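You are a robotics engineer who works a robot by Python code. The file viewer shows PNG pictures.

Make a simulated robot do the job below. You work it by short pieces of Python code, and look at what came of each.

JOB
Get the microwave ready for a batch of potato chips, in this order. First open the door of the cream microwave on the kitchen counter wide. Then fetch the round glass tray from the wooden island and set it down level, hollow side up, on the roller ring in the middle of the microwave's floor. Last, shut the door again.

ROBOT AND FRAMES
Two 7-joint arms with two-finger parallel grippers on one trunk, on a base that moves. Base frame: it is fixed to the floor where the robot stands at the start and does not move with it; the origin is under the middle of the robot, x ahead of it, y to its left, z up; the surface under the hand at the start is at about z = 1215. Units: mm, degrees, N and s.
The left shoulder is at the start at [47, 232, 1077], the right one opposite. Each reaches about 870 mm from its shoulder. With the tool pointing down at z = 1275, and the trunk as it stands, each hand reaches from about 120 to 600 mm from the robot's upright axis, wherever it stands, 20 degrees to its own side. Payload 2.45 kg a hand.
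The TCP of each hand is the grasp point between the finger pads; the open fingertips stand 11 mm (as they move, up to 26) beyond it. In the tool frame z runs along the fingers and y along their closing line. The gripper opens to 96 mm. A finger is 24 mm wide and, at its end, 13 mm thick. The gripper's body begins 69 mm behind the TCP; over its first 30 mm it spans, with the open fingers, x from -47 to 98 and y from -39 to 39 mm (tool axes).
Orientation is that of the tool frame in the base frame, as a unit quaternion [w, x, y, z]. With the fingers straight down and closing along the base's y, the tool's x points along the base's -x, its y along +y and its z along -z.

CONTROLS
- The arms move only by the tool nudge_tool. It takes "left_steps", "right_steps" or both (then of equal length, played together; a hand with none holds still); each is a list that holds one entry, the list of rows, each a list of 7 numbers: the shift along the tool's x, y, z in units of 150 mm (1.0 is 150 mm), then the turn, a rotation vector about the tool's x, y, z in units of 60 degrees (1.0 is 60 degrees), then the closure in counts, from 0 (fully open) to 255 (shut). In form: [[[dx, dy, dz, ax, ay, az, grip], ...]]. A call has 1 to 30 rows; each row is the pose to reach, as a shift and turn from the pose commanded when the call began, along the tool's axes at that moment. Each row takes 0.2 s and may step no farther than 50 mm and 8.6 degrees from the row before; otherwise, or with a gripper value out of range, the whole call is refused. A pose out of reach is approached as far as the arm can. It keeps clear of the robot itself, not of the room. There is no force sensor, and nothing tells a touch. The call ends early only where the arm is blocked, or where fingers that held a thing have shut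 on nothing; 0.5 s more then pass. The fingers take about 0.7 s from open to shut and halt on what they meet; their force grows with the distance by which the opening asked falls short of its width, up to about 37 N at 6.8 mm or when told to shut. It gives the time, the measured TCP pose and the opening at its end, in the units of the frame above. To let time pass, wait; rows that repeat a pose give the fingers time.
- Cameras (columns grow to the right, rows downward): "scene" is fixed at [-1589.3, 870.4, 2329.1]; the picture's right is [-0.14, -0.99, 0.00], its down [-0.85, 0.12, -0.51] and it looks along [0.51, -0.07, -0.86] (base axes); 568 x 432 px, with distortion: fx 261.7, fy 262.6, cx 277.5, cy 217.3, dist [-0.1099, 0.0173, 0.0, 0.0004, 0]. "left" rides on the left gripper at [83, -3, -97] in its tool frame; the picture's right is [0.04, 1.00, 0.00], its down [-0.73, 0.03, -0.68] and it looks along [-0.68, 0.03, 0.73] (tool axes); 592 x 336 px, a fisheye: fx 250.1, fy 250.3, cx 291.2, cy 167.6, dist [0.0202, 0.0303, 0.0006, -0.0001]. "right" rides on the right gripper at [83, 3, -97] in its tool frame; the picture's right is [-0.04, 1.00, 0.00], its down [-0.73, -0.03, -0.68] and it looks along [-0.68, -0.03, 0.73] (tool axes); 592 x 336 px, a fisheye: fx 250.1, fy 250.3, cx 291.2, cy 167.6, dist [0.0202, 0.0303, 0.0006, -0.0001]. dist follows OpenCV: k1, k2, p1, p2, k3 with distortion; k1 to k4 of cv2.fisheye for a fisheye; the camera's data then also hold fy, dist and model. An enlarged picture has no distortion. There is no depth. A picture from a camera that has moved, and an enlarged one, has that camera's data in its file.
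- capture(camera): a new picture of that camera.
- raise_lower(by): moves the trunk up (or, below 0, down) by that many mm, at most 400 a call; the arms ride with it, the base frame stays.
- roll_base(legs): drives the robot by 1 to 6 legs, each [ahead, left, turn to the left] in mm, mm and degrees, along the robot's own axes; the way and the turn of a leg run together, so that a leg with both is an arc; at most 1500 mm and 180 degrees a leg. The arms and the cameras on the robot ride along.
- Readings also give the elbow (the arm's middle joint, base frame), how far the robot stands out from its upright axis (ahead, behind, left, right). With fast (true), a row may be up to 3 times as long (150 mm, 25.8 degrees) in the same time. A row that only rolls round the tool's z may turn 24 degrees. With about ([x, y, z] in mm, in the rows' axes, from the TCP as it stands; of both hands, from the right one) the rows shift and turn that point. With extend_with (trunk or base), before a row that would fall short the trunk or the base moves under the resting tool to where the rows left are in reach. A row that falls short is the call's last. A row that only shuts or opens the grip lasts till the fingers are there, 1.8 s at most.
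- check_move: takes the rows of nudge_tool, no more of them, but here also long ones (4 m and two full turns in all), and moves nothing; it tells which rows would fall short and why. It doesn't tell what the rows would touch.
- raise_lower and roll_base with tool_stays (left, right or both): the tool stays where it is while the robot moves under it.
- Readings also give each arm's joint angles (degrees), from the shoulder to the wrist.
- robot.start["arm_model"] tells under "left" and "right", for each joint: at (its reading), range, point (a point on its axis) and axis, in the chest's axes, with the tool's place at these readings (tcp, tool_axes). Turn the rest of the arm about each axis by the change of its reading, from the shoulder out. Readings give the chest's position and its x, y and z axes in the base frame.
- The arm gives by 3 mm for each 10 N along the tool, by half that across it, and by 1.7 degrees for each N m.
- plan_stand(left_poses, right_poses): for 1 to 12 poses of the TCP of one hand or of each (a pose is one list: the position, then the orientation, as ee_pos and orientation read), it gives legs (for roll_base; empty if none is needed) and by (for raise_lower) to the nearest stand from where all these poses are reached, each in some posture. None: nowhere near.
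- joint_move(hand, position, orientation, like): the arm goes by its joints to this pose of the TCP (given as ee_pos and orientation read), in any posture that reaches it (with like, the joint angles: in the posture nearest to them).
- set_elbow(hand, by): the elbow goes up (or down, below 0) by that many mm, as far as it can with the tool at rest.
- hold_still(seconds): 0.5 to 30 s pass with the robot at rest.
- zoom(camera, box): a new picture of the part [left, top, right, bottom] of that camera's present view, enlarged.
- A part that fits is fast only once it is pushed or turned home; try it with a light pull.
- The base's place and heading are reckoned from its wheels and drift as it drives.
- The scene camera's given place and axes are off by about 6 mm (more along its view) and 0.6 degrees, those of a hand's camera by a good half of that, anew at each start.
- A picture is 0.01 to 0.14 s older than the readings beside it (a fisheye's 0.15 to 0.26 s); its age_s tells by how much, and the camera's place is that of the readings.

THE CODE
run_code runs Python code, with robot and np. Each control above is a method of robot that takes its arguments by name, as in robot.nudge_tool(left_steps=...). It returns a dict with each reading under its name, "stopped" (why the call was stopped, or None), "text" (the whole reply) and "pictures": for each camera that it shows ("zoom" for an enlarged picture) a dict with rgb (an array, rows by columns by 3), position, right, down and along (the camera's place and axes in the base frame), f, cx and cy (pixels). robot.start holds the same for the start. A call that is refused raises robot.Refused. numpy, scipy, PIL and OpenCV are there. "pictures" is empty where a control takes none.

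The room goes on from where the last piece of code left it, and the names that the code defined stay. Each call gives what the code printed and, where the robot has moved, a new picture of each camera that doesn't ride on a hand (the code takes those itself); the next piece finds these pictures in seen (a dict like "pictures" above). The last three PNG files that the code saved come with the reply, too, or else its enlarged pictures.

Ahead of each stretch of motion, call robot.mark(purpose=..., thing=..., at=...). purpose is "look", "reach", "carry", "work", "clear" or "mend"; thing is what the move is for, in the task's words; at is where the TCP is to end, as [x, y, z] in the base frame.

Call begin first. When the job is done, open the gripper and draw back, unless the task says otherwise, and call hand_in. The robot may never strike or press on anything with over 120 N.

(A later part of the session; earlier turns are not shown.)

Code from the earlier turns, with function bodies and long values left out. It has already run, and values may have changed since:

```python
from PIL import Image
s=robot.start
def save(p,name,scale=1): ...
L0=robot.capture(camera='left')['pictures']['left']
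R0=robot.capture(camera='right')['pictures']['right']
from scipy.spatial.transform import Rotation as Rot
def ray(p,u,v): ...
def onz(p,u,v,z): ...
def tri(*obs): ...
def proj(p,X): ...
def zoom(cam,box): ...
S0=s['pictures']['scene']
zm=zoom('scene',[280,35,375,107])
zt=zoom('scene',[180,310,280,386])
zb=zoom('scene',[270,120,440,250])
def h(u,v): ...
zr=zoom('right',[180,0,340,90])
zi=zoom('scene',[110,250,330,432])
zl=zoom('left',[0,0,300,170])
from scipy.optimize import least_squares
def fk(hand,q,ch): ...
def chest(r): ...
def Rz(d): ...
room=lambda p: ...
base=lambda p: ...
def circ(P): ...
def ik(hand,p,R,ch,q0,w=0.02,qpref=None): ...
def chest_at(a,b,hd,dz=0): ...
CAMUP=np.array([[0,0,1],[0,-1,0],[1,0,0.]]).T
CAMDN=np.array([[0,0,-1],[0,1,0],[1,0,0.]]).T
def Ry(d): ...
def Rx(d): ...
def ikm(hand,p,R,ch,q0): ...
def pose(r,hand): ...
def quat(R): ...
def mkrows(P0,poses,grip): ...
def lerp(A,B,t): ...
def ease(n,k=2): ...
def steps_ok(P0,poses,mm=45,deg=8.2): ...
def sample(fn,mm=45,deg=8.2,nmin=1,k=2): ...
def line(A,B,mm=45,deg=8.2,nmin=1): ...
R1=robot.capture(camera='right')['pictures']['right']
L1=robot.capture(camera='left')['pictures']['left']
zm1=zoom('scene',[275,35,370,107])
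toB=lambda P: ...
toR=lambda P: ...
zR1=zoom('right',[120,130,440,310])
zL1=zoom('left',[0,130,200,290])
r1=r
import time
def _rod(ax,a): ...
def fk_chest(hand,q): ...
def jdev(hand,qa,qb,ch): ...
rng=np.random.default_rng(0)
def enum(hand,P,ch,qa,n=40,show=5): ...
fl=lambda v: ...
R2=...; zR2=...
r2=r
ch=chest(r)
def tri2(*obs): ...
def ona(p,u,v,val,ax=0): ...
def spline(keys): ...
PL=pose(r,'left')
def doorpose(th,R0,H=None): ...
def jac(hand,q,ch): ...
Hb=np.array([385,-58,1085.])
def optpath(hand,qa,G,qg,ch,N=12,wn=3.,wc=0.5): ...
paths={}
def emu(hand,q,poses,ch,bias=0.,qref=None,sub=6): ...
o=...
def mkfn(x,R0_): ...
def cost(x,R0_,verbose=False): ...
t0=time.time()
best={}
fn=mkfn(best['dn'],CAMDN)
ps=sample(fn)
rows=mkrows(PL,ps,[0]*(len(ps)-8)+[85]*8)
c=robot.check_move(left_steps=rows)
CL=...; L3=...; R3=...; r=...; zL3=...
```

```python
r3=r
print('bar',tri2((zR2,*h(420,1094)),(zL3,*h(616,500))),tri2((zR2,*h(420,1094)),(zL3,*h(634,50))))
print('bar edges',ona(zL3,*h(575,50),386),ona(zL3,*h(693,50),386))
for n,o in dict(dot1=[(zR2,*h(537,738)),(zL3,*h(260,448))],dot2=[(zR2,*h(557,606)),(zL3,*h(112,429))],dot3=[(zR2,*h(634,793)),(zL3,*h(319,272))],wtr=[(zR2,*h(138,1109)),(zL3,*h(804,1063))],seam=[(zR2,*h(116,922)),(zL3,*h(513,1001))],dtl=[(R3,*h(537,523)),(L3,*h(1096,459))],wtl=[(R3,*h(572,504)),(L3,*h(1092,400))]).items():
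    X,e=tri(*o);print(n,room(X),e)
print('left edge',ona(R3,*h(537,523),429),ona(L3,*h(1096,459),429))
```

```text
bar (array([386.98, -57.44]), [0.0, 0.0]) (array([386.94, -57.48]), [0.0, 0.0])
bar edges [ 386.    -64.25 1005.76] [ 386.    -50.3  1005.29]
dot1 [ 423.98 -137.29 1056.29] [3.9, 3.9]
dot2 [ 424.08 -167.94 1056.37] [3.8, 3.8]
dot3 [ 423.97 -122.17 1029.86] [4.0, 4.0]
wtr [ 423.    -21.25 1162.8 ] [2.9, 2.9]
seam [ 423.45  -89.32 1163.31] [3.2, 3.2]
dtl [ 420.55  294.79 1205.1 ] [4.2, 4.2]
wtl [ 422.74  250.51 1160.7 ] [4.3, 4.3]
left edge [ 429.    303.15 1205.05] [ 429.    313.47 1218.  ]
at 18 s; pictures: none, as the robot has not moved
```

```python
def axes(p): return np.array([p['right'],p['down'],p['along']]).T
def tag(ps,cam,stand,shot,rd=None):
    for p in ps:
        p['cam']=cam;p['stand']=stand;p['shot']=shot
        p['tool']=pose(rd,cam) if rd is not None else (np.array(S0['position']),axes(S0))
tag([L0,zl],'left',0,'L0',s);tag([R0,zr],'right',0,'R0',s);tag([L1,zL1],'left',1,'L1',r1);tag([R1,zR1],'right',1,'R1',r1)
tag([R2,zR2],'right',1,'R2',r2);tag([R3],'right',1,'R3',r3);tag([L3,zL3],'left',1,'L3',r3);tag([S0,zm,zm1,zt,zb,zi],'scene',0,None)
OB=[];PT={};V0={}
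def pt(name,*co):
    PT[name]=[]
    for c in co:
        if isinstance(c,tuple): V0.setdefault(c[0],c[1]);PT[name].append(c[0])
        else: PT[name].append(c)
def free(name,X): pt(name,*[(name+k,x) for k,x in zip('abz',X)])
def ob(name,*os_):
    for o in os_: OB.append((name,o[0],ray(*o[:3])[1],o[3] if len(o)>3 else 0.7))
aF=('aF',427);bR=('bR',-87);bL=('bL',314);zT=('zT',1212);zB=('zB',925);bWL=('bWL',263);bWR=('bWR',-18);zWT=('zWT',1160);zWB=('zWB',980);aK=('aK',454);bH=('bH',-56)
pt('dtr',aF,bR,zT);pt('dtl',aF,bL,zT);pt('dbl',aF,bL,zB);pt('dbr',aF,bR,zB);pt('wtl',aF,bWL,zWT);pt('wtr',aF,bWR,zWT);pt('wbl',aF,bWL,zWB);pt('wbr',aF,bWR,zWB)
pt('str',aF,bR,zWT);pt('stl',aF,bL,zWT);pt('sbr',aF,bR,zWB);pt('ktl',aK,bL,zT);pt('kbl',aK,bL,zB)
pt('dot1',aF,('d1b',-137),('d1z',1056));pt('dot2',aF,('d2b',-168),'d1z');pt('dot3',aF,('d3b',-122),('d3z',1030))
ob('dtr',(zr,*h(254,1046)),(R2,*h(467,241)),(zm,*h(785,367)),(zL3,*h(515,1149)))
ob('dtl',(zl,*h(843,866)),(R2,*h(536,525)),(R3,*h(537,523)),(L3,*h(1096,459)),(zm1,*h(331,450)),(L1,*h(281,500)))
ob('dbl',(zR1,442.5,173),(zl,*h(1020,754)),(zm,*h(248,807)))
ob('dbr',(zR2,*h(1001,890)),(zm,*h(703,722)))
ob('wtl',(R2,*h(571,505)),(R3,*h(572,504)),(zR1,451,325.5),(L1,*h(257,459)),(L3,*h(1092,400)),(zm1,*h(389,503)))
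ob('wtr',(zR2,*h(138,1109)),(zL3,*h(804,1063)),(zr,*h(927,753)),(zm,*h(686,446)),(L1,*h(104,449)))
ob('wbl',(R2,*h(729,499)),(zR1,419.5,205),(zl,*h(921,778)),(zm1,*h(367,732)),(R0,*h(958,17)))
ob('wbr',(zl,*h(516,824)),(zr,*h(893,456)),(zm,*h(638,674)),(zR1,233.5,225),(L1,*h(172,349)))
ob('str',(zR2,*h(116,922)),(zL3,*h(513,1001)),(zr,*h(363,861)))
ob('stl',(zl,*h(897,833)),(zm1,*h(327,513)),(L3,*h(1141,417)))
ob('sbr',(zR2,*h(797,897)))
ob('ktl',(zl,*h(879,949)));ob('kbl',(zl,*h(1029,800)))
ob('dot1',(zR2,*h(537,738)),(zL3,*h(260,448)));ob('dot2',(zR2,*h(557,606)),(zL3,*h(112,429)));ob('dot3',(zR2,*h(634,793)),(zL3,*h(319,272)))
for i,(p,u,v,z) in enumerate([(zR2,420,1094,1100),(zL3,616,500,1070),(zL3,634,50,1005),(zl,200,775,1080)]):
    pt('bar%d'%i,('aH',386),bH,('barz%d'%i,z));ob('bar%d'%i,(p,*h(u,v),1.5))
pt('t1',('ta',-46),('tb',250),0.);pt('t2','ta',('tb2',-350),0.);pt('t3',('ta2',-646),'tb2',0.)
ob('t1',(zl,*h(1001,246)),(zb,*h(286,555)));ob('t2',(zb,*h(608,476)));ob('t3',(zb,*h(780,770)))
# finger features (tool frame)
FO=[]
def fo(p,nm,sg,u,v,w): FO.append((p,nm,sg,ray(p,*h(u,v))[1],w))
for p,w,pts in((R1,95.8,[(319,405),(896,387),(419,277),(783,266),(442,340),(766,328)]),(L1,96.3,[(294,376),(881,397),(409,252),(773,268),(423,322),(750,332)])):
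    for k,(u,v) in enumerate(pts): fo(p,['disc','near','far'][k//2],[-1,1][k%2],u,v,w)
V0.update(dx=12,dy=55,dz=-28,px=11,pz=11,yaw=8.2)
def solveBA(ref=1,verbose=True):
    V=dict(V0);pr={}
    for c,(sp,sr) in dict(left=(2.5,.3),right=(2.5,.3),scene=(6,.5)).items():
        for k in range(6): V[c+str(k)]=0;pr[c+str(k)]=sp if k<3 else sr
    for o in OB:
        p=o[1]
        if p['shot']:
            for k in range(6): V[p['shot']+'_%d'%k]=0;pr[p['shot']+'_%d'%k]=.7 if k<3 else .12
        if p['stand']!=ref:
            for k in range(3): V['st%d_%d'%(p['stand'],k)]=0;pr['st%d_%d'%(p['stand'],k)]=SP.get(p['stand'],(4,4,.3))[k]
    names=list(V);x0=np.array([V[n] for n in names],float)
    def camfix(p,V):
        tp,tR=p['tool'];c=p['cam'];d=np.array([V[c+str(k)] for k in range(6)])
        if p['shot'] and p['shot']+'_0' in V: d=d+np.array([V[p['shot']+'_%d'%k] for k in range(6)])
        o=np.array(p['position'])+tR@d[:3];Rr=Rot.from_rotvec(tR@np.radians(d[3:])).as_matrix()
        st=p['stand']
        if st!=ref and 'st%d_0'%st in V:
            Q=Rz(V['st%d_2'%st]);o=Q@o+[V['st%d_0'%st],V['st%d_1'%st],0];Rr=Q@Rr
        return o,Rr
    def f(x,show=False):
        V=dict(zip(names,x));res=[];cache={};Y=Rz(V['yaw'])
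        for name,p,d,sg in OB:
            if id(p) not in cache: cache[id(p)]=camfix(p,V)
            o,Rr=cache[id(p)];co=PT[name]
            X=Y@(co(V) if callable(co) else np.array([V[c] if isinstance(c,str) else c for c in co]))-o
            e=(X/np.linalg.norm(X)-Rr@d)*min(p['f'],1500)/sg;res.append(e)
            if show and np.linalg.norm(e)>2: print('  outlier',name,p['shot'],np.linalg.norm(e).round(1))
        for p,nm,sg,d,w in FO:
            tp,tR=p['tool'];c=p['cam'];dd=np.array([V[c+str(k)] for k in range(6)])
            o=tR.T@(np.array(p['position'])-tp)+dd[:3];dv=Rot.from_rotvec(np.radians(dd[3:])).apply(tR.T@d)
            X={'disc':[V['dx'],sg*V['dy'],V['dz']],'near':[V['px'],sg*48,V['pz']],'far':[-V['px'],sg*48,V['pz']]}[nm]-o
            e=(X/np.linalg.norm(X)-dv)*250/(1. if nm=='disc' else 2.);res.append(e)
            if show and np.linalg.norm(e)>2: print('  outlier finger',nm,c,np.linalg.norm(e).round(1))
        res.append([V[n]/sg for n,sg in pr.items()]);res.append([(V['pz']-11)/1.,(V['px']-11)/1.5])
        return np.concatenate(res)
    rr=least_squares(f,x0,loss='soft_l1',max_nfev=25);V=dict(zip(names,rr.x));f(rr.x,verbose)
    if verbose: print({k:round(float(v),2) for k,v in V.items() if k.startswith('st') or '_' not in k})
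    def fix(p):
        o,Rr=camfix(p,V);q=dict(p);q['position']=o
        for k in('right','down','along'): q[k]=Rr@np.array(p[k])
        return q
    return V,fix
SP={}
V,fix=solveBA(1)
```

```text
outlier dbl R1 4.0
  outlier wbl R1 3.0
  outlier wbl L0 2.7
  outlier wbr R1 4.7
{'aF': 426.07, 'bR': -88.38, 'zT': 1214.31, 'bL': 315.16, 'zB': 926.86, 'bWL': 264.14, 'zWT': 1167.58, 'bWR': -18.98, 'zWB': 982.17, 'aK': 452.12, 'd1b': -136.34, 'd1z': 1059.04, 'd2b': -167.16, 'd3b': -120.96, 'd3z': 1032.25, 'aH': 385.72, 'bH': -56.73, 'barz0': 1085.04, 'barz1': 1050.16, 'barz2': 1004.04, 'barz3': 1077.7, 'ta': -48.42, 'tb': 239.42, 'tb2': -361.92, 'ta2': -651.27, 'dx': 11.4, 'dy': 61.97, 'dz': -35.49, 'px': 11.68, 'pz': 9.31, 'yaw': 7.65, 'left0': -1.27, 'left1': -2.3, 'left2': -1.86, 'left3': 0.24, 'left4': 0.15, 'left5': -0.14, 'right0': 2.97, 'right1': -5.9, 'right2': -0.89, 'right3': 0.16, 'right4': -0.08, 'right5': 0.17, 'scene0': 4.02, 'scene1': 0.38, 'scene2': 1.79, 'scene3': 0.2, 'scene4': 0.22, 'scene5': 0.48, 'st0_0': 0.07, 'st0_1': -0.01, 'st0_2': -0.21}
at 18 s; pictures: none, as the robot has not moved
```

```python
RM=Rz(V['yaw']);V1=dict(V)
Hb=np.array([V['aH'],V['bH'],1085.]);yo=-17.5
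Rg=Rz(yo)@CAMDN;Gp=Hb-Rg[:,2]*3
G=toB((Gp,Rg))
ps=line(CL,G,mm=30);n=len(ps)
robot.mark(purpose='reach',thing='microwave door handle',at=fl(G[0]))
r=robot.nudge_tool(left_steps=mkrows(CL,ps+[G],[85]*n+[255]));CL=G
def dev(r,hand,C):
    p,R=pose(r,hand);return C[1].T@(p-C[0]),np.degrees(Rot.from_matrix(C[1].T@R).as_rotvec()),r[hand+'_grip_width'],r['stopped']
print(r['text']);print(dev(r,'left',CL))
L4=robot.capture(camera='left')['pictures']['left'];save(L4,'l.png',2)
R4=robot.capture(camera='right')['pictures']['right'];save(R4,'r.png',2);r4=r
```

```text
time: 19.5
left_ee_pos: [386.5, -4.7, 1088.2]
left_orientation: [0.705, 0.061, 0.704, -0.06]
left_grip_width: 13.2
left_joint angles: [93.2, -8.8, -80.0, 61.1, -5.0, -59.5, 81.8]
left_elbow: [35.9, 317.7, 1057.8]
right_ee_pos: [271.5, -140.7, 1129.1]
right_orientation: [-0.534, 0.535, -0.464, 0.463]
right_grip_width: 95.8
right_joint angles: [-24.2, 120.1, 29.5, 121.2, -3.6, -39.3, 28.5]
right_elbow: [-178.3, -353.7, 1220.0]
left joints allow a turn about the tool's z of: [200.0, -120.0]
trunk travel left (down, up): [-246.0, 320.0]
robot x, y, heading: [-341.4, 166.9, -0.2]
stands out: [760.0, 307.0, 293.0, 608.0]
chest position: [-311.5, 163.3, 1078.3]
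chest axes: [[0.9909, 0.0002, -0.1349], [0.0003, 1.0, 0.0035], [0.1349, -0.0035, 0.9909]]
(array([-3.2 , -0.37, -0.32]), array([-0.04, -0.07,  0.09]), 13.2, None)
at 20 s; pictures: scene, l.png, r.png
```

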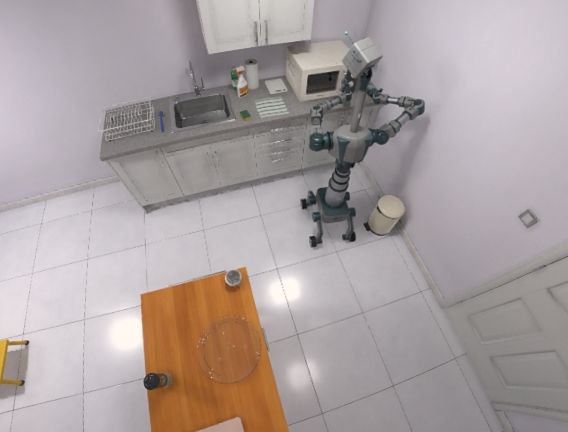

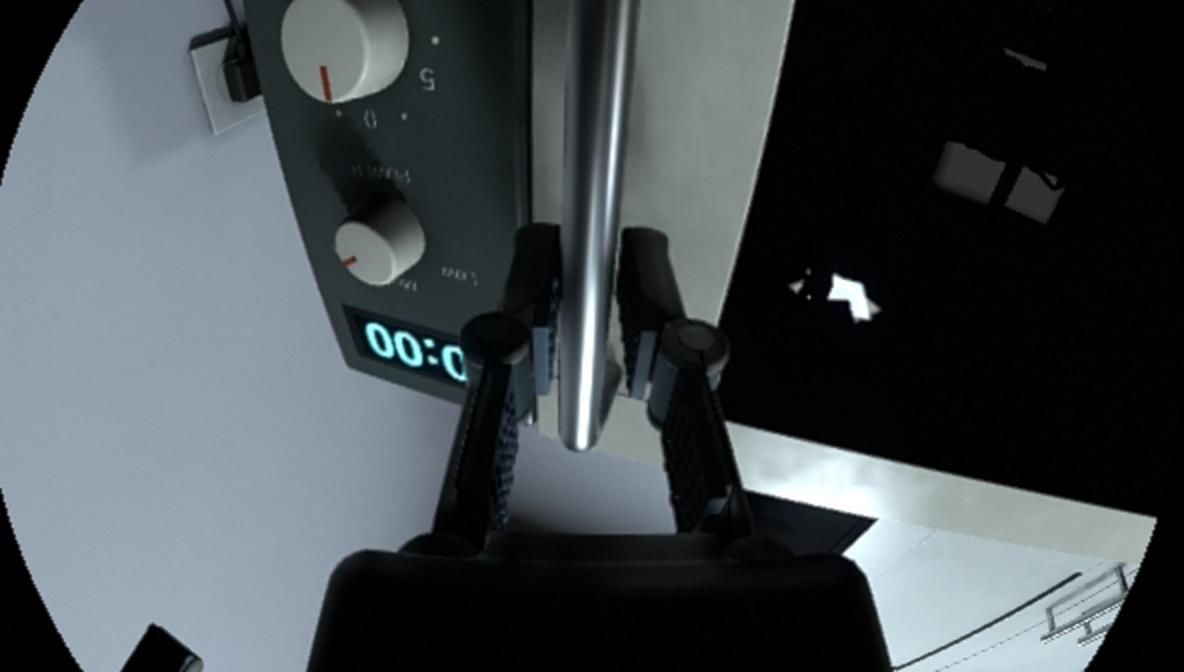

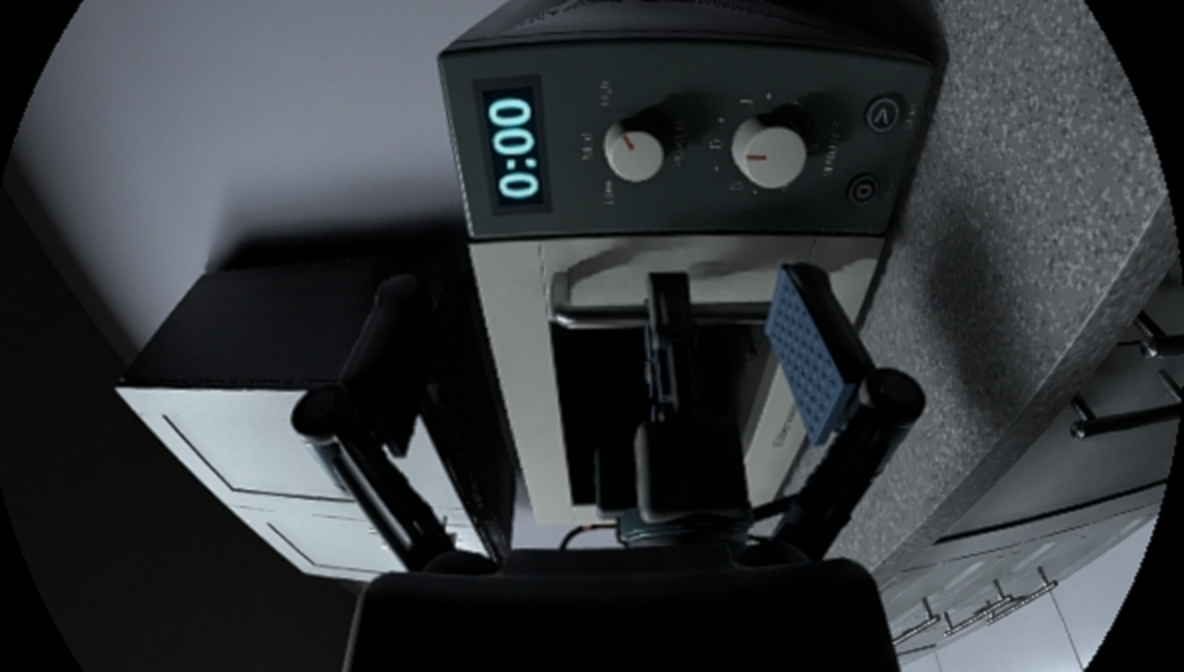

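```python
zh0=zoom('scene',[285,62,335,106])
Hh=np.array([V['aF']+13,V['bL']-2,0])
def arc(C,H,dth):
    Hb_=base([H[0],H[1],0]);return lambda t:(Hb_+Rz(-dth*t)@(C[0]-Hb_),Rz(-dth*t)@C[1])
fa=arc(CL,Hh,20);ps=[fa(t) for t in np.array([0.8,2.2,4.5,8,12,16,18.7,20])/20]
robot.mark(purpose='work',thing='microwave door',at=fl(arc(CL,Hh,100)(1)[0]))
r=robot.nudge_tool(left_steps=mkrows(CL,ps,255));CL=ps[-1]
print(r['text']);print(dev(r,'left',CL))
zh1=zoom('scene',[285,62,335,106])
Image.fromarray(np.hstack([zh0['rgb'],zh1['rgb']])).resize((zh0['rgb'].shape[1]*3,int(zh0['rgb'].shape[0]*1.5)),Image.LANCZOS).save('a.png')
L5=robot.capture(camera='left')['pictures']['left'];save(L5,'l.png',2)
R5=robot.capture(camera='right')['pictures']['right'];save(R5,'r.png',2);r5=r
print(zh0['rgb'].shape,zh0['f'])
```

```text
time: 21.5
left_ee_pos: [257.6, 16.2, 1087.8]
left_orientation: [0.682, 0.184, 0.684, -0.184]
left_grip_width: 13.2
left_joint angles: [90.3, 11.4, -80.0, 102.3, 0.3, -60.1, 79.0]
left_elbow: [43.0, 435.2, 1040.4]
right_ee_pos: [271.2, -140.6, 1129.2]
right_orientation: [-0.534, 0.535, -0.464, 0.463]
right_grip_width: 95.8
right_joint angles: [-24.5, 120.3, 29.7, 121.1, -3.7, -39.4, 28.6]
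right_elbow: [-176.4, -355.2, 1223.1]
left joints allow a turn about the tool's z of: [340.0, -150.0]
trunk travel left (down, up): [-246.0, 320.0]
robot x, y, heading: [-341.4, 166.8, -0.2]
stands out: [634.0, 307.0, 322.0, 609.0]
chest position: [-313.4, 161.6, 1079.4]
chest axes: [[0.9911, 0.0004, -0.1332], [0.0002, 1.0, 0.0048], [0.1332, -0.0048, 0.9911]]
(array([-2.8 , -4.64,  0.3 ]), array([ 0.3 ,  0.16, -0.04]), 13.2, None)
(434, 568, 3) 2330.0
at 22 s; pictures: scene, a.png, l.png, r.png
```

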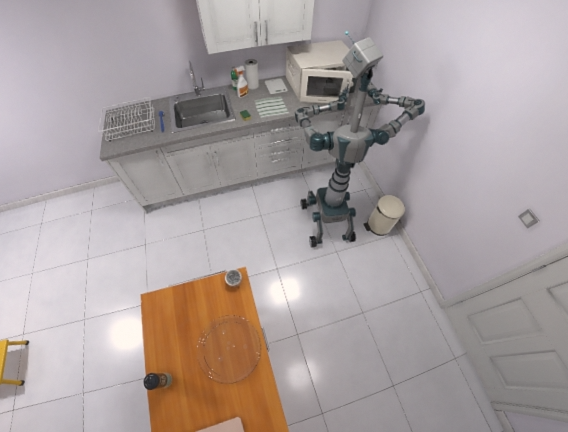

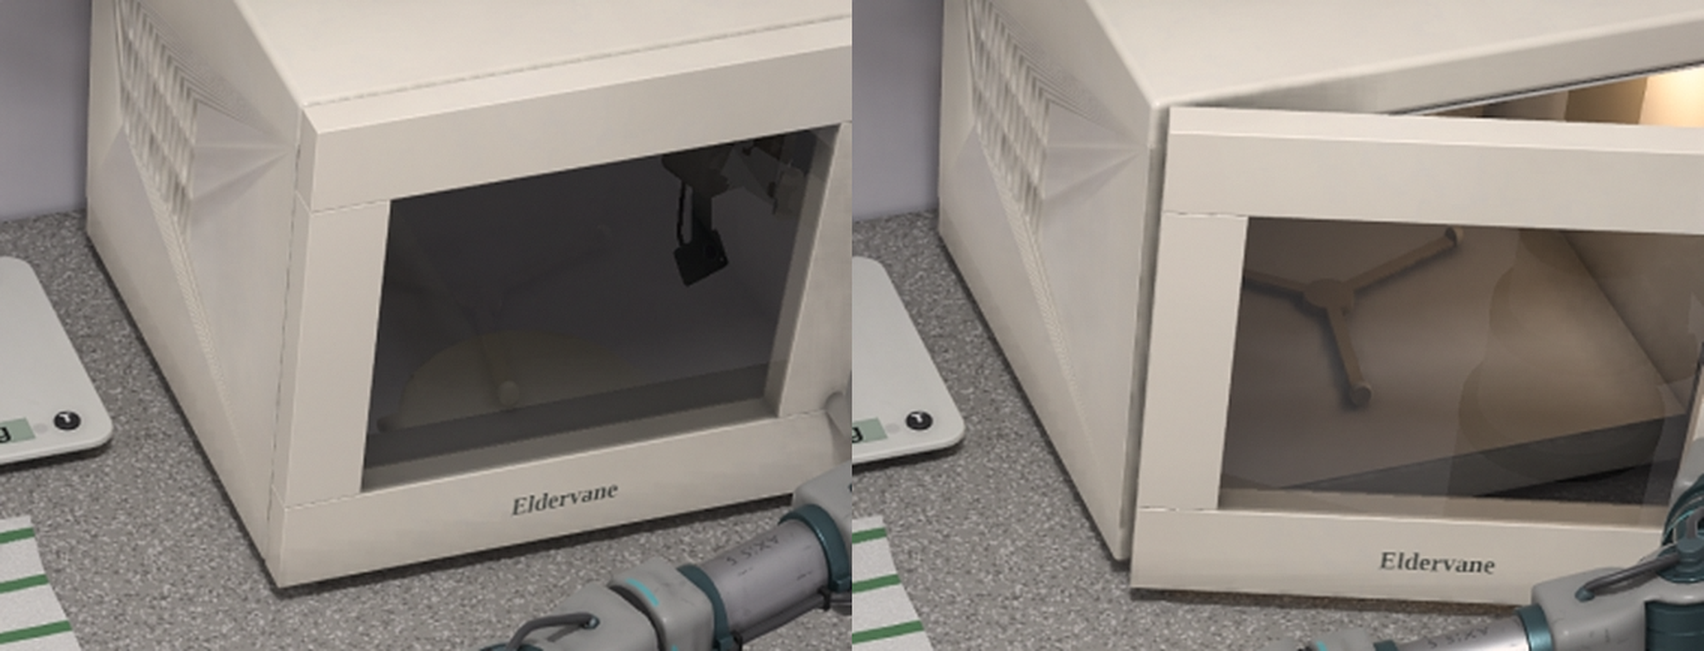

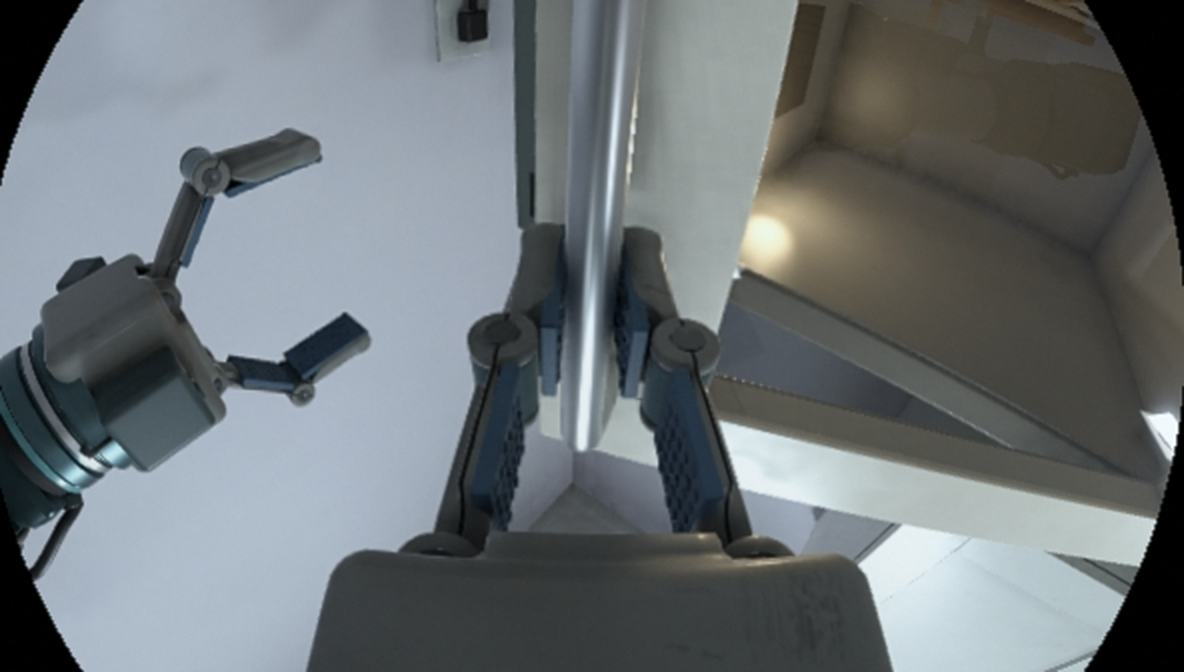

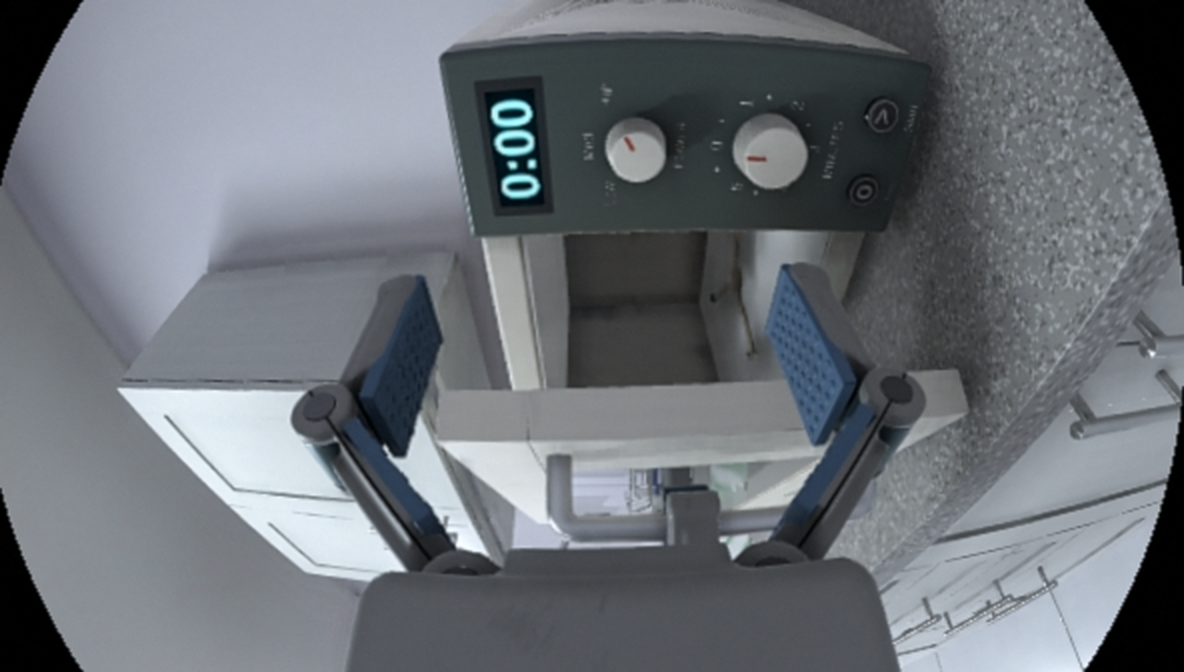

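```python
Hh=np.array([V['aF']-1,V['bL'],0])
dp=lambda th:arc(G,Hh,th)(1)
ps=[dp(t) for t in (22,26,32,38,44,50,55,60,65,70,76,81,85,87)]
rows=mkrows(CL,ps,255);c=robot.check_move(left_steps=rows);print(c['text'])
if 'every row' in c['text']:
    robot.mark(purpose='work',thing='microwave door',at=fl(dp(100)[0]))
    r=robot.nudge_tool(left_steps=rows);CL=ps[-1]
    print(r['text']);print(dev(r,'left',CL))
    zh2=zoom('scene',[275,50,365,125]);save(zh2,'a.png',2)
    L6=robot.capture(camera='left')['pictures']['left'];save(L6,'l.png',2)
    R6=robot.capture(camera='right')['pictures']['right'];save(R6,'r.png',2);r6=r
```

```text
every row is in reach
time: 24.8
left_ee_pos: [11.0, 344.6, 1087.0]
left_orientation: [0.47, 0.528, 0.472, -0.527]
left_grip_width: 13.2
left_joint angles: [120.3, 83.2, -111.8, 125.2, 2.9, 55.0, 89.1]
left_elbow: [-229.6, 735.0, 1094.3]
right_ee_pos: [274.0, -137.3, 1129.2]
right_orientation: [-0.533, 0.535, -0.464, 0.463]
right_grip_width: 95.8
right_joint angles: [-25.6, 119.1, 30.8, 120.9, -3.6, -39.0, 27.4]
right_elbow: [-176.4, -356.4, 1212.9]
left joints allow a turn about the tool's z of: [260.0, -90.0]
trunk travel left (down, up): [-246.0, 320.0]
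robot x, y, heading: [-341.3, 166.9, -0.2]
stands out: [631.0, 306.0, 641.0, 606.0]
chest position: [-310.8, 166.7, 1080.4]
chest axes: [[0.9911, -0.0002, -0.1335], [0.0002, 1.0, -0.0004], [0.1335, 0.0004, 0.9911]]
(array([-2.  ,  3.68, -3.2 ]), array([-0.38,  0.17, -0.07]), 13.2, None)
at 25 s; pictures: scene, a.png, l.png, r.png
```

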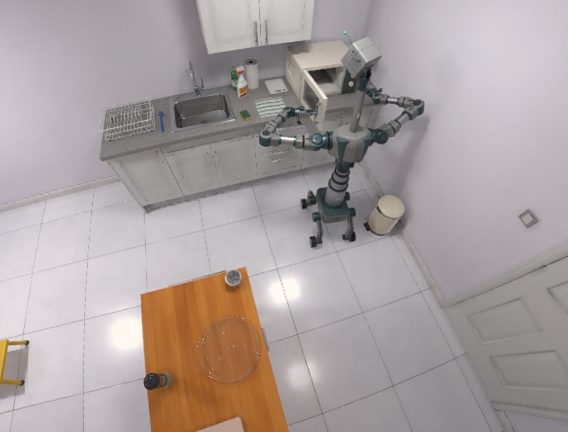

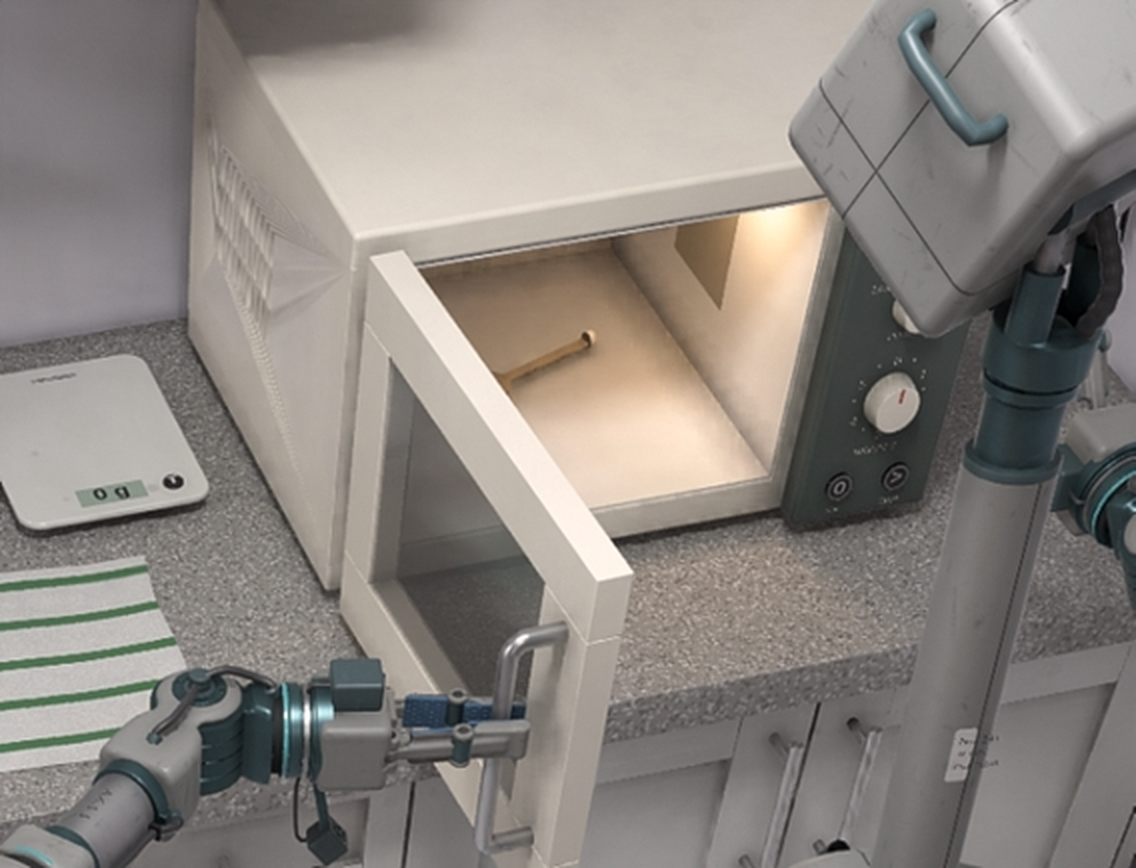

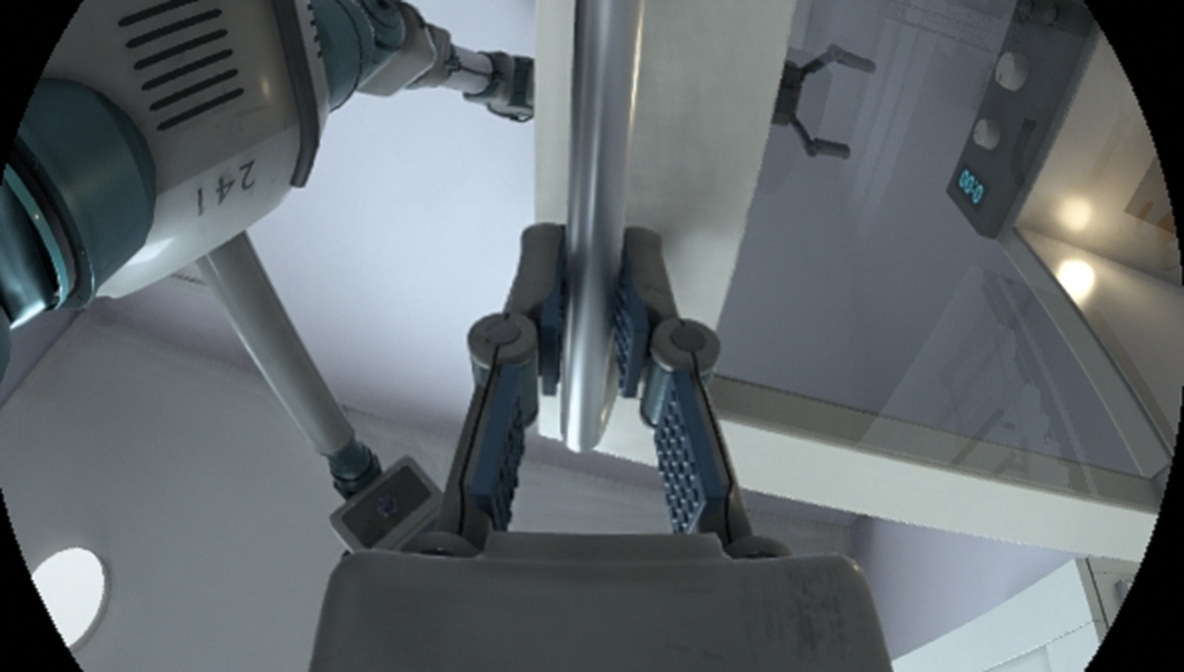

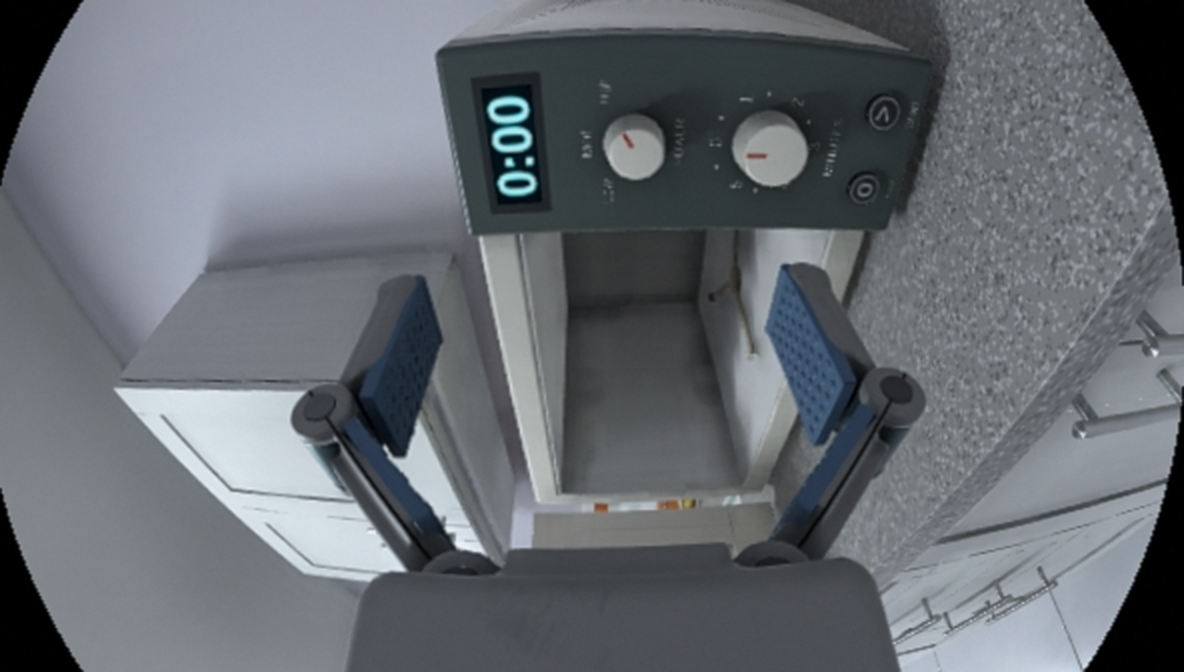

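```python
def dp2(th):
    p,R=dp(th);return p+R[:,1]*3.5-R[:,2]*1.2,R
ps=[dp2(t) for t in (87.3,88.5,91,94,97,99,100)]
rows=mkrows(CL,ps,223);c=robot.check_move(left_steps=rows);print(c['text'])
if 'every row' in c['text']:
    r=robot.nudge_tool(left_steps=rows);CL=ps[-1]
    print(r['text']);print(dev(r,'left',CL))
    zh3=zoom('scene',[275,50,365,125]);save(zh3,'a.png',2)
    L7=robot.capture(camera='left')['pictures']['left'];save(L7,'l.png',2)
    zR7=zoom('right',[235,105,405,270]);save(zR7,'r.png',2);r7=r
```

```text
every row is in reach
time: 26.6
left_ee_pos: [13.7, 429.4, 1086.9]
left_orientation: [-0.407, -0.577, -0.408, 0.578]
left_grip_width: 13.2
left_joint angles: [117.3, 81.4, -109.9, 107.9, 2.7, 83.7, 88.8]
left_elbow: [-218.7, 735.0, 1094.9]
right_ee_pos: [273.3, -138.1, 1129.6]
right_orientation: [-0.533, 0.535, -0.464, 0.463]
right_grip_width: 95.8
right_joint angles: [-25.6, 119.1, 30.8, 120.9, -3.7, -39.0, 27.5]
right_elbow: [-176.4, -356.4, 1212.9]
left joints allow a turn about the tool's z of: [260.0, -90.0]
trunk travel left (down, up): [-246.0, 320.0]
robot x, y, heading: [-341.4, 166.9, -0.2]
stands out: [630.0, 306.0, 635.0, 606.0]
chest position: [-313.8, 167.1, 1079.3]
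chest axes: [[0.9912, -0.0002, -0.1327], [0.0002, 1.0, -0.0002], [0.1327, 0.0001, 0.9912]]
(array([-1.9 , -1.46, -2.81]), array([-0.27, -0.02, -0.11]), 13.2, None)
at 27 s; pictures: scene, a.png, l.png, r.png
```

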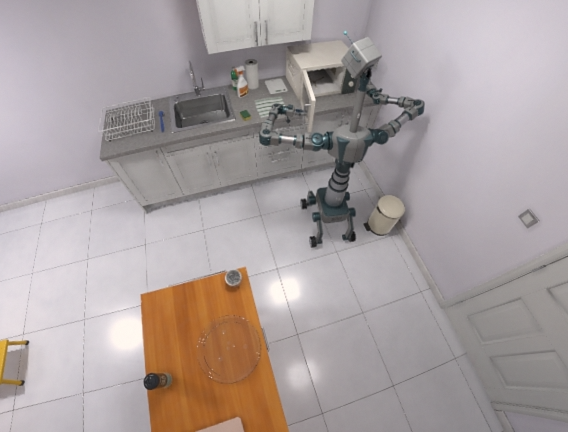

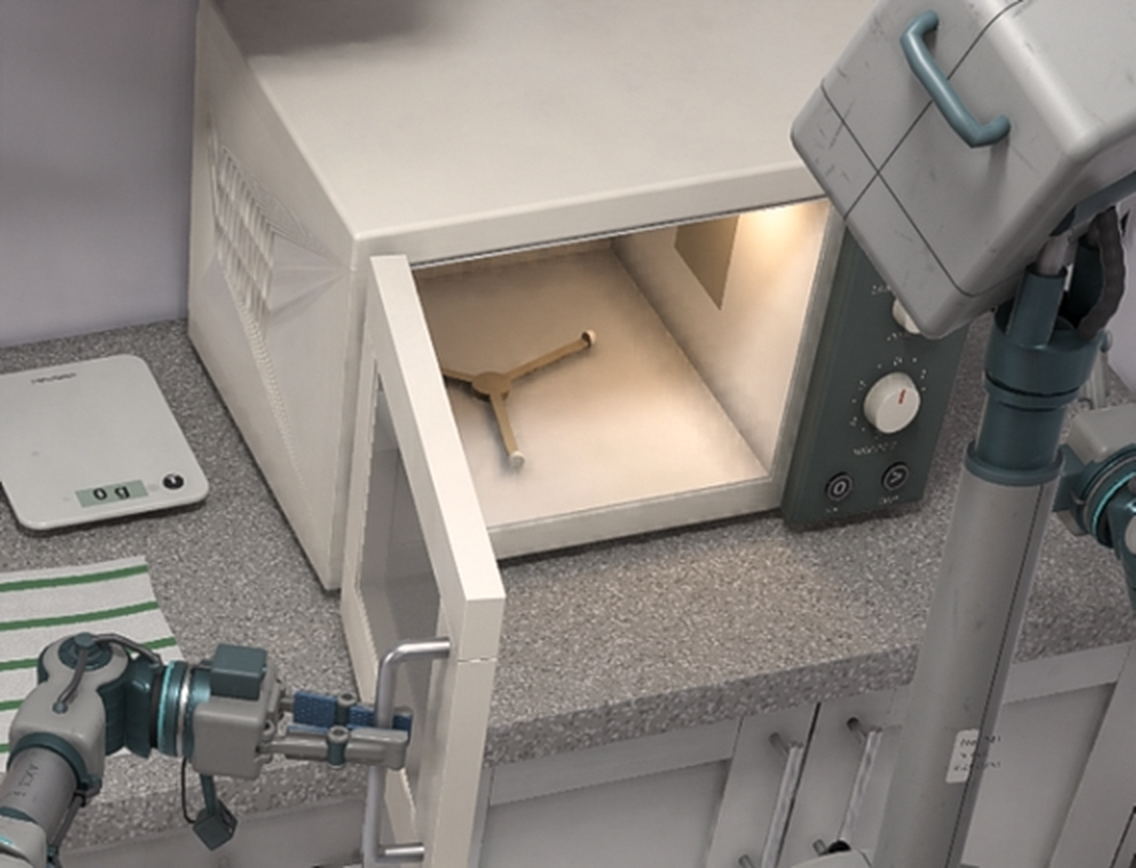

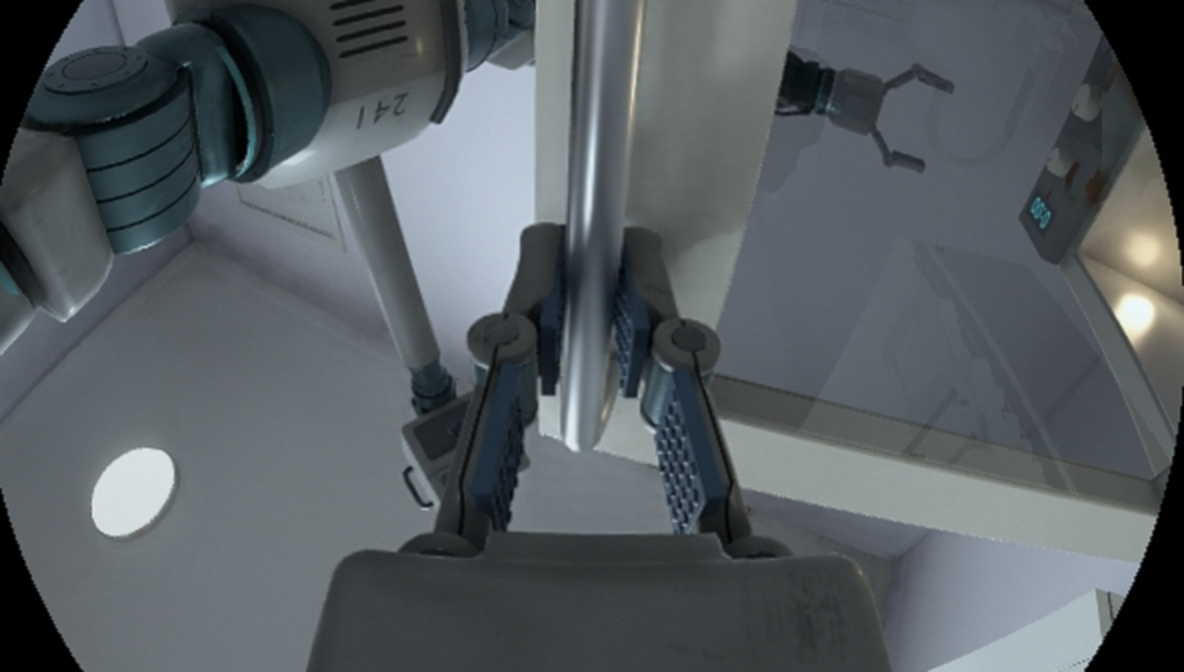

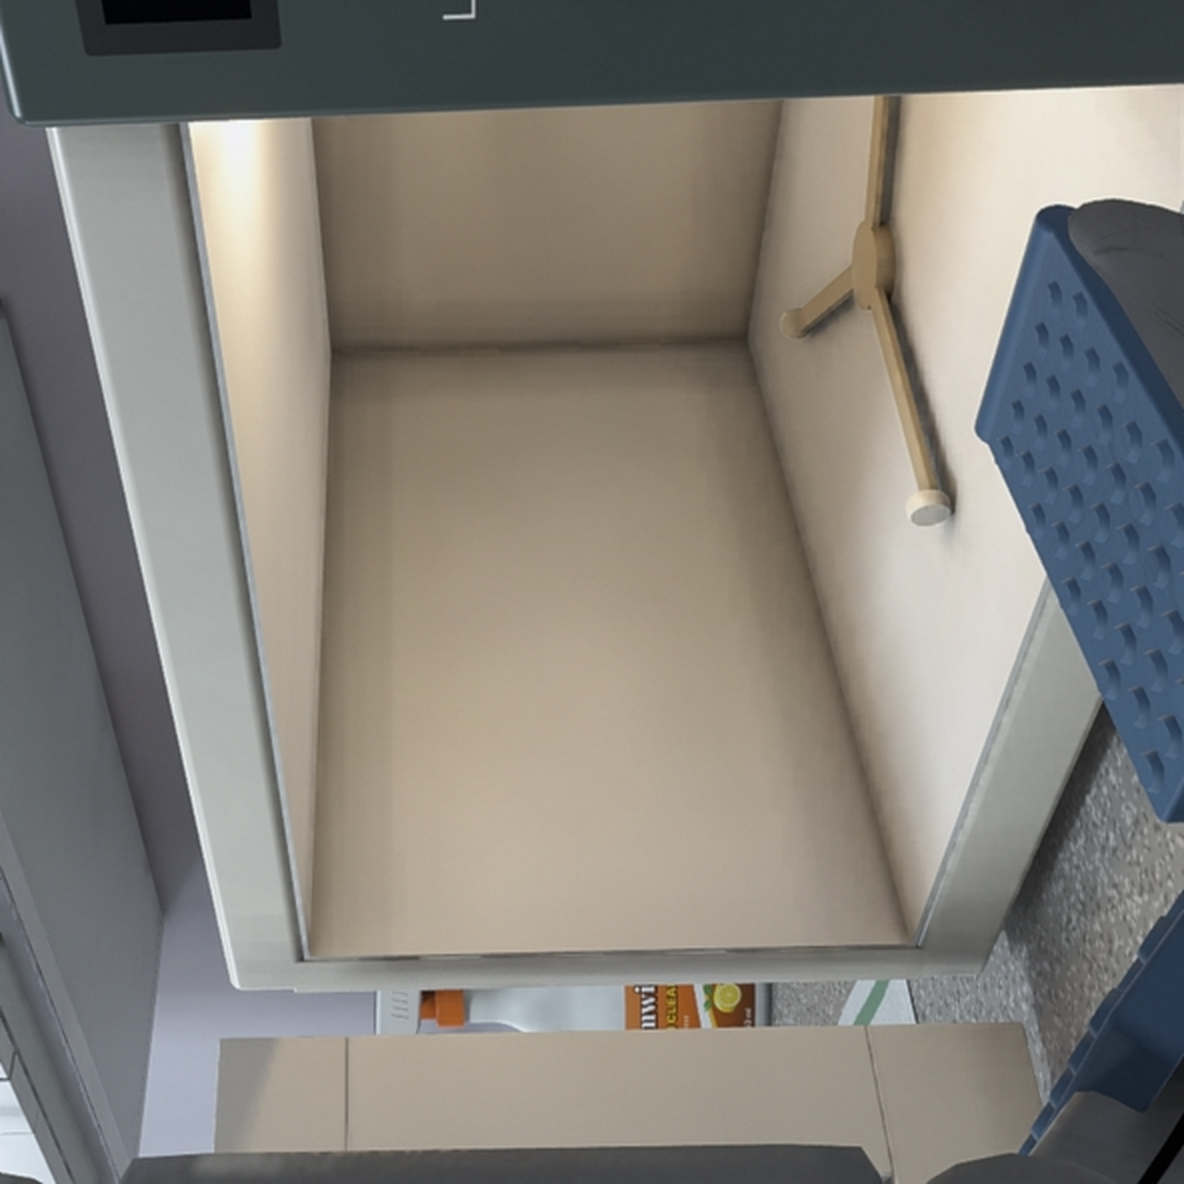

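```python
T=(CL[0]+base([5,85,0]),Rz(14)@CL[1])
ps=[CL]+line(CL,T,mm=30)
rows=mkrows(CL,ps,110);print(robot.check_move(left_steps=rows)['text'])
robot.mark(purpose='clear',thing='microwave door handle',at=fl(T[0]))
r=robot.nudge_tool(left_steps=rows);CL=ps[-1]
print(r['text']);print(dev(r,'left',CL))
zh4=zoom('scene',[298,63,350,103]);save(zh4,'a.png',2)
zR8=zoom('right',[335,105,400,190]);save(zR8,'r.png',2);r8=r
L8=robot.capture(camera='left')['pictures']['left'];save(L8,'l.png',2)
```

```text
every row is in reach
time: 29.2
left_ee_pos: [7.8, 511.0, 1088.8]
left_orientation: [-0.476, -0.523, -0.475, 0.524]
left_grip_width: 53.8
left_joint angles: [116.9, 94.5, -106.1, 104.8, -0.8, 85.1, 93.4]
left_elbow: [-295.3, 743.9, 1071.2]
right_ee_pos: [273.0, -136.8, 1130.6]
right_orientation: [-0.533, 0.535, -0.464, 0.463]
right_grip_width: 95.8
right_joint angles: [-25.8, 119.2, 30.9, 120.7, -3.7, -38.9, 27.5]
right_elbow: [-174.9, -358.9, 1215.0]
left joints allow a turn about the tool's z of: [270.0, -80.0]
trunk travel left (down, up): [-246.0, 320.0]
robot x, y, heading: [-341.4, 166.9, -0.2]
stands out: [630.0, 306.0, 635.0, 605.0]
chest position: [-313.0, 168.1, 1079.2]
chest axes: [[0.9913, -0.0002, -0.1315], [0.0001, 1.0, -0.0008], [0.1315, 0.0008, 0.9913]]
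(array([-3.8 ,  0.05,  0.17]), array([-0.35, -0.11,  0.01]), 53.8, None)
at 29 s; pictures: scene, a.png, r.png, l.png
```

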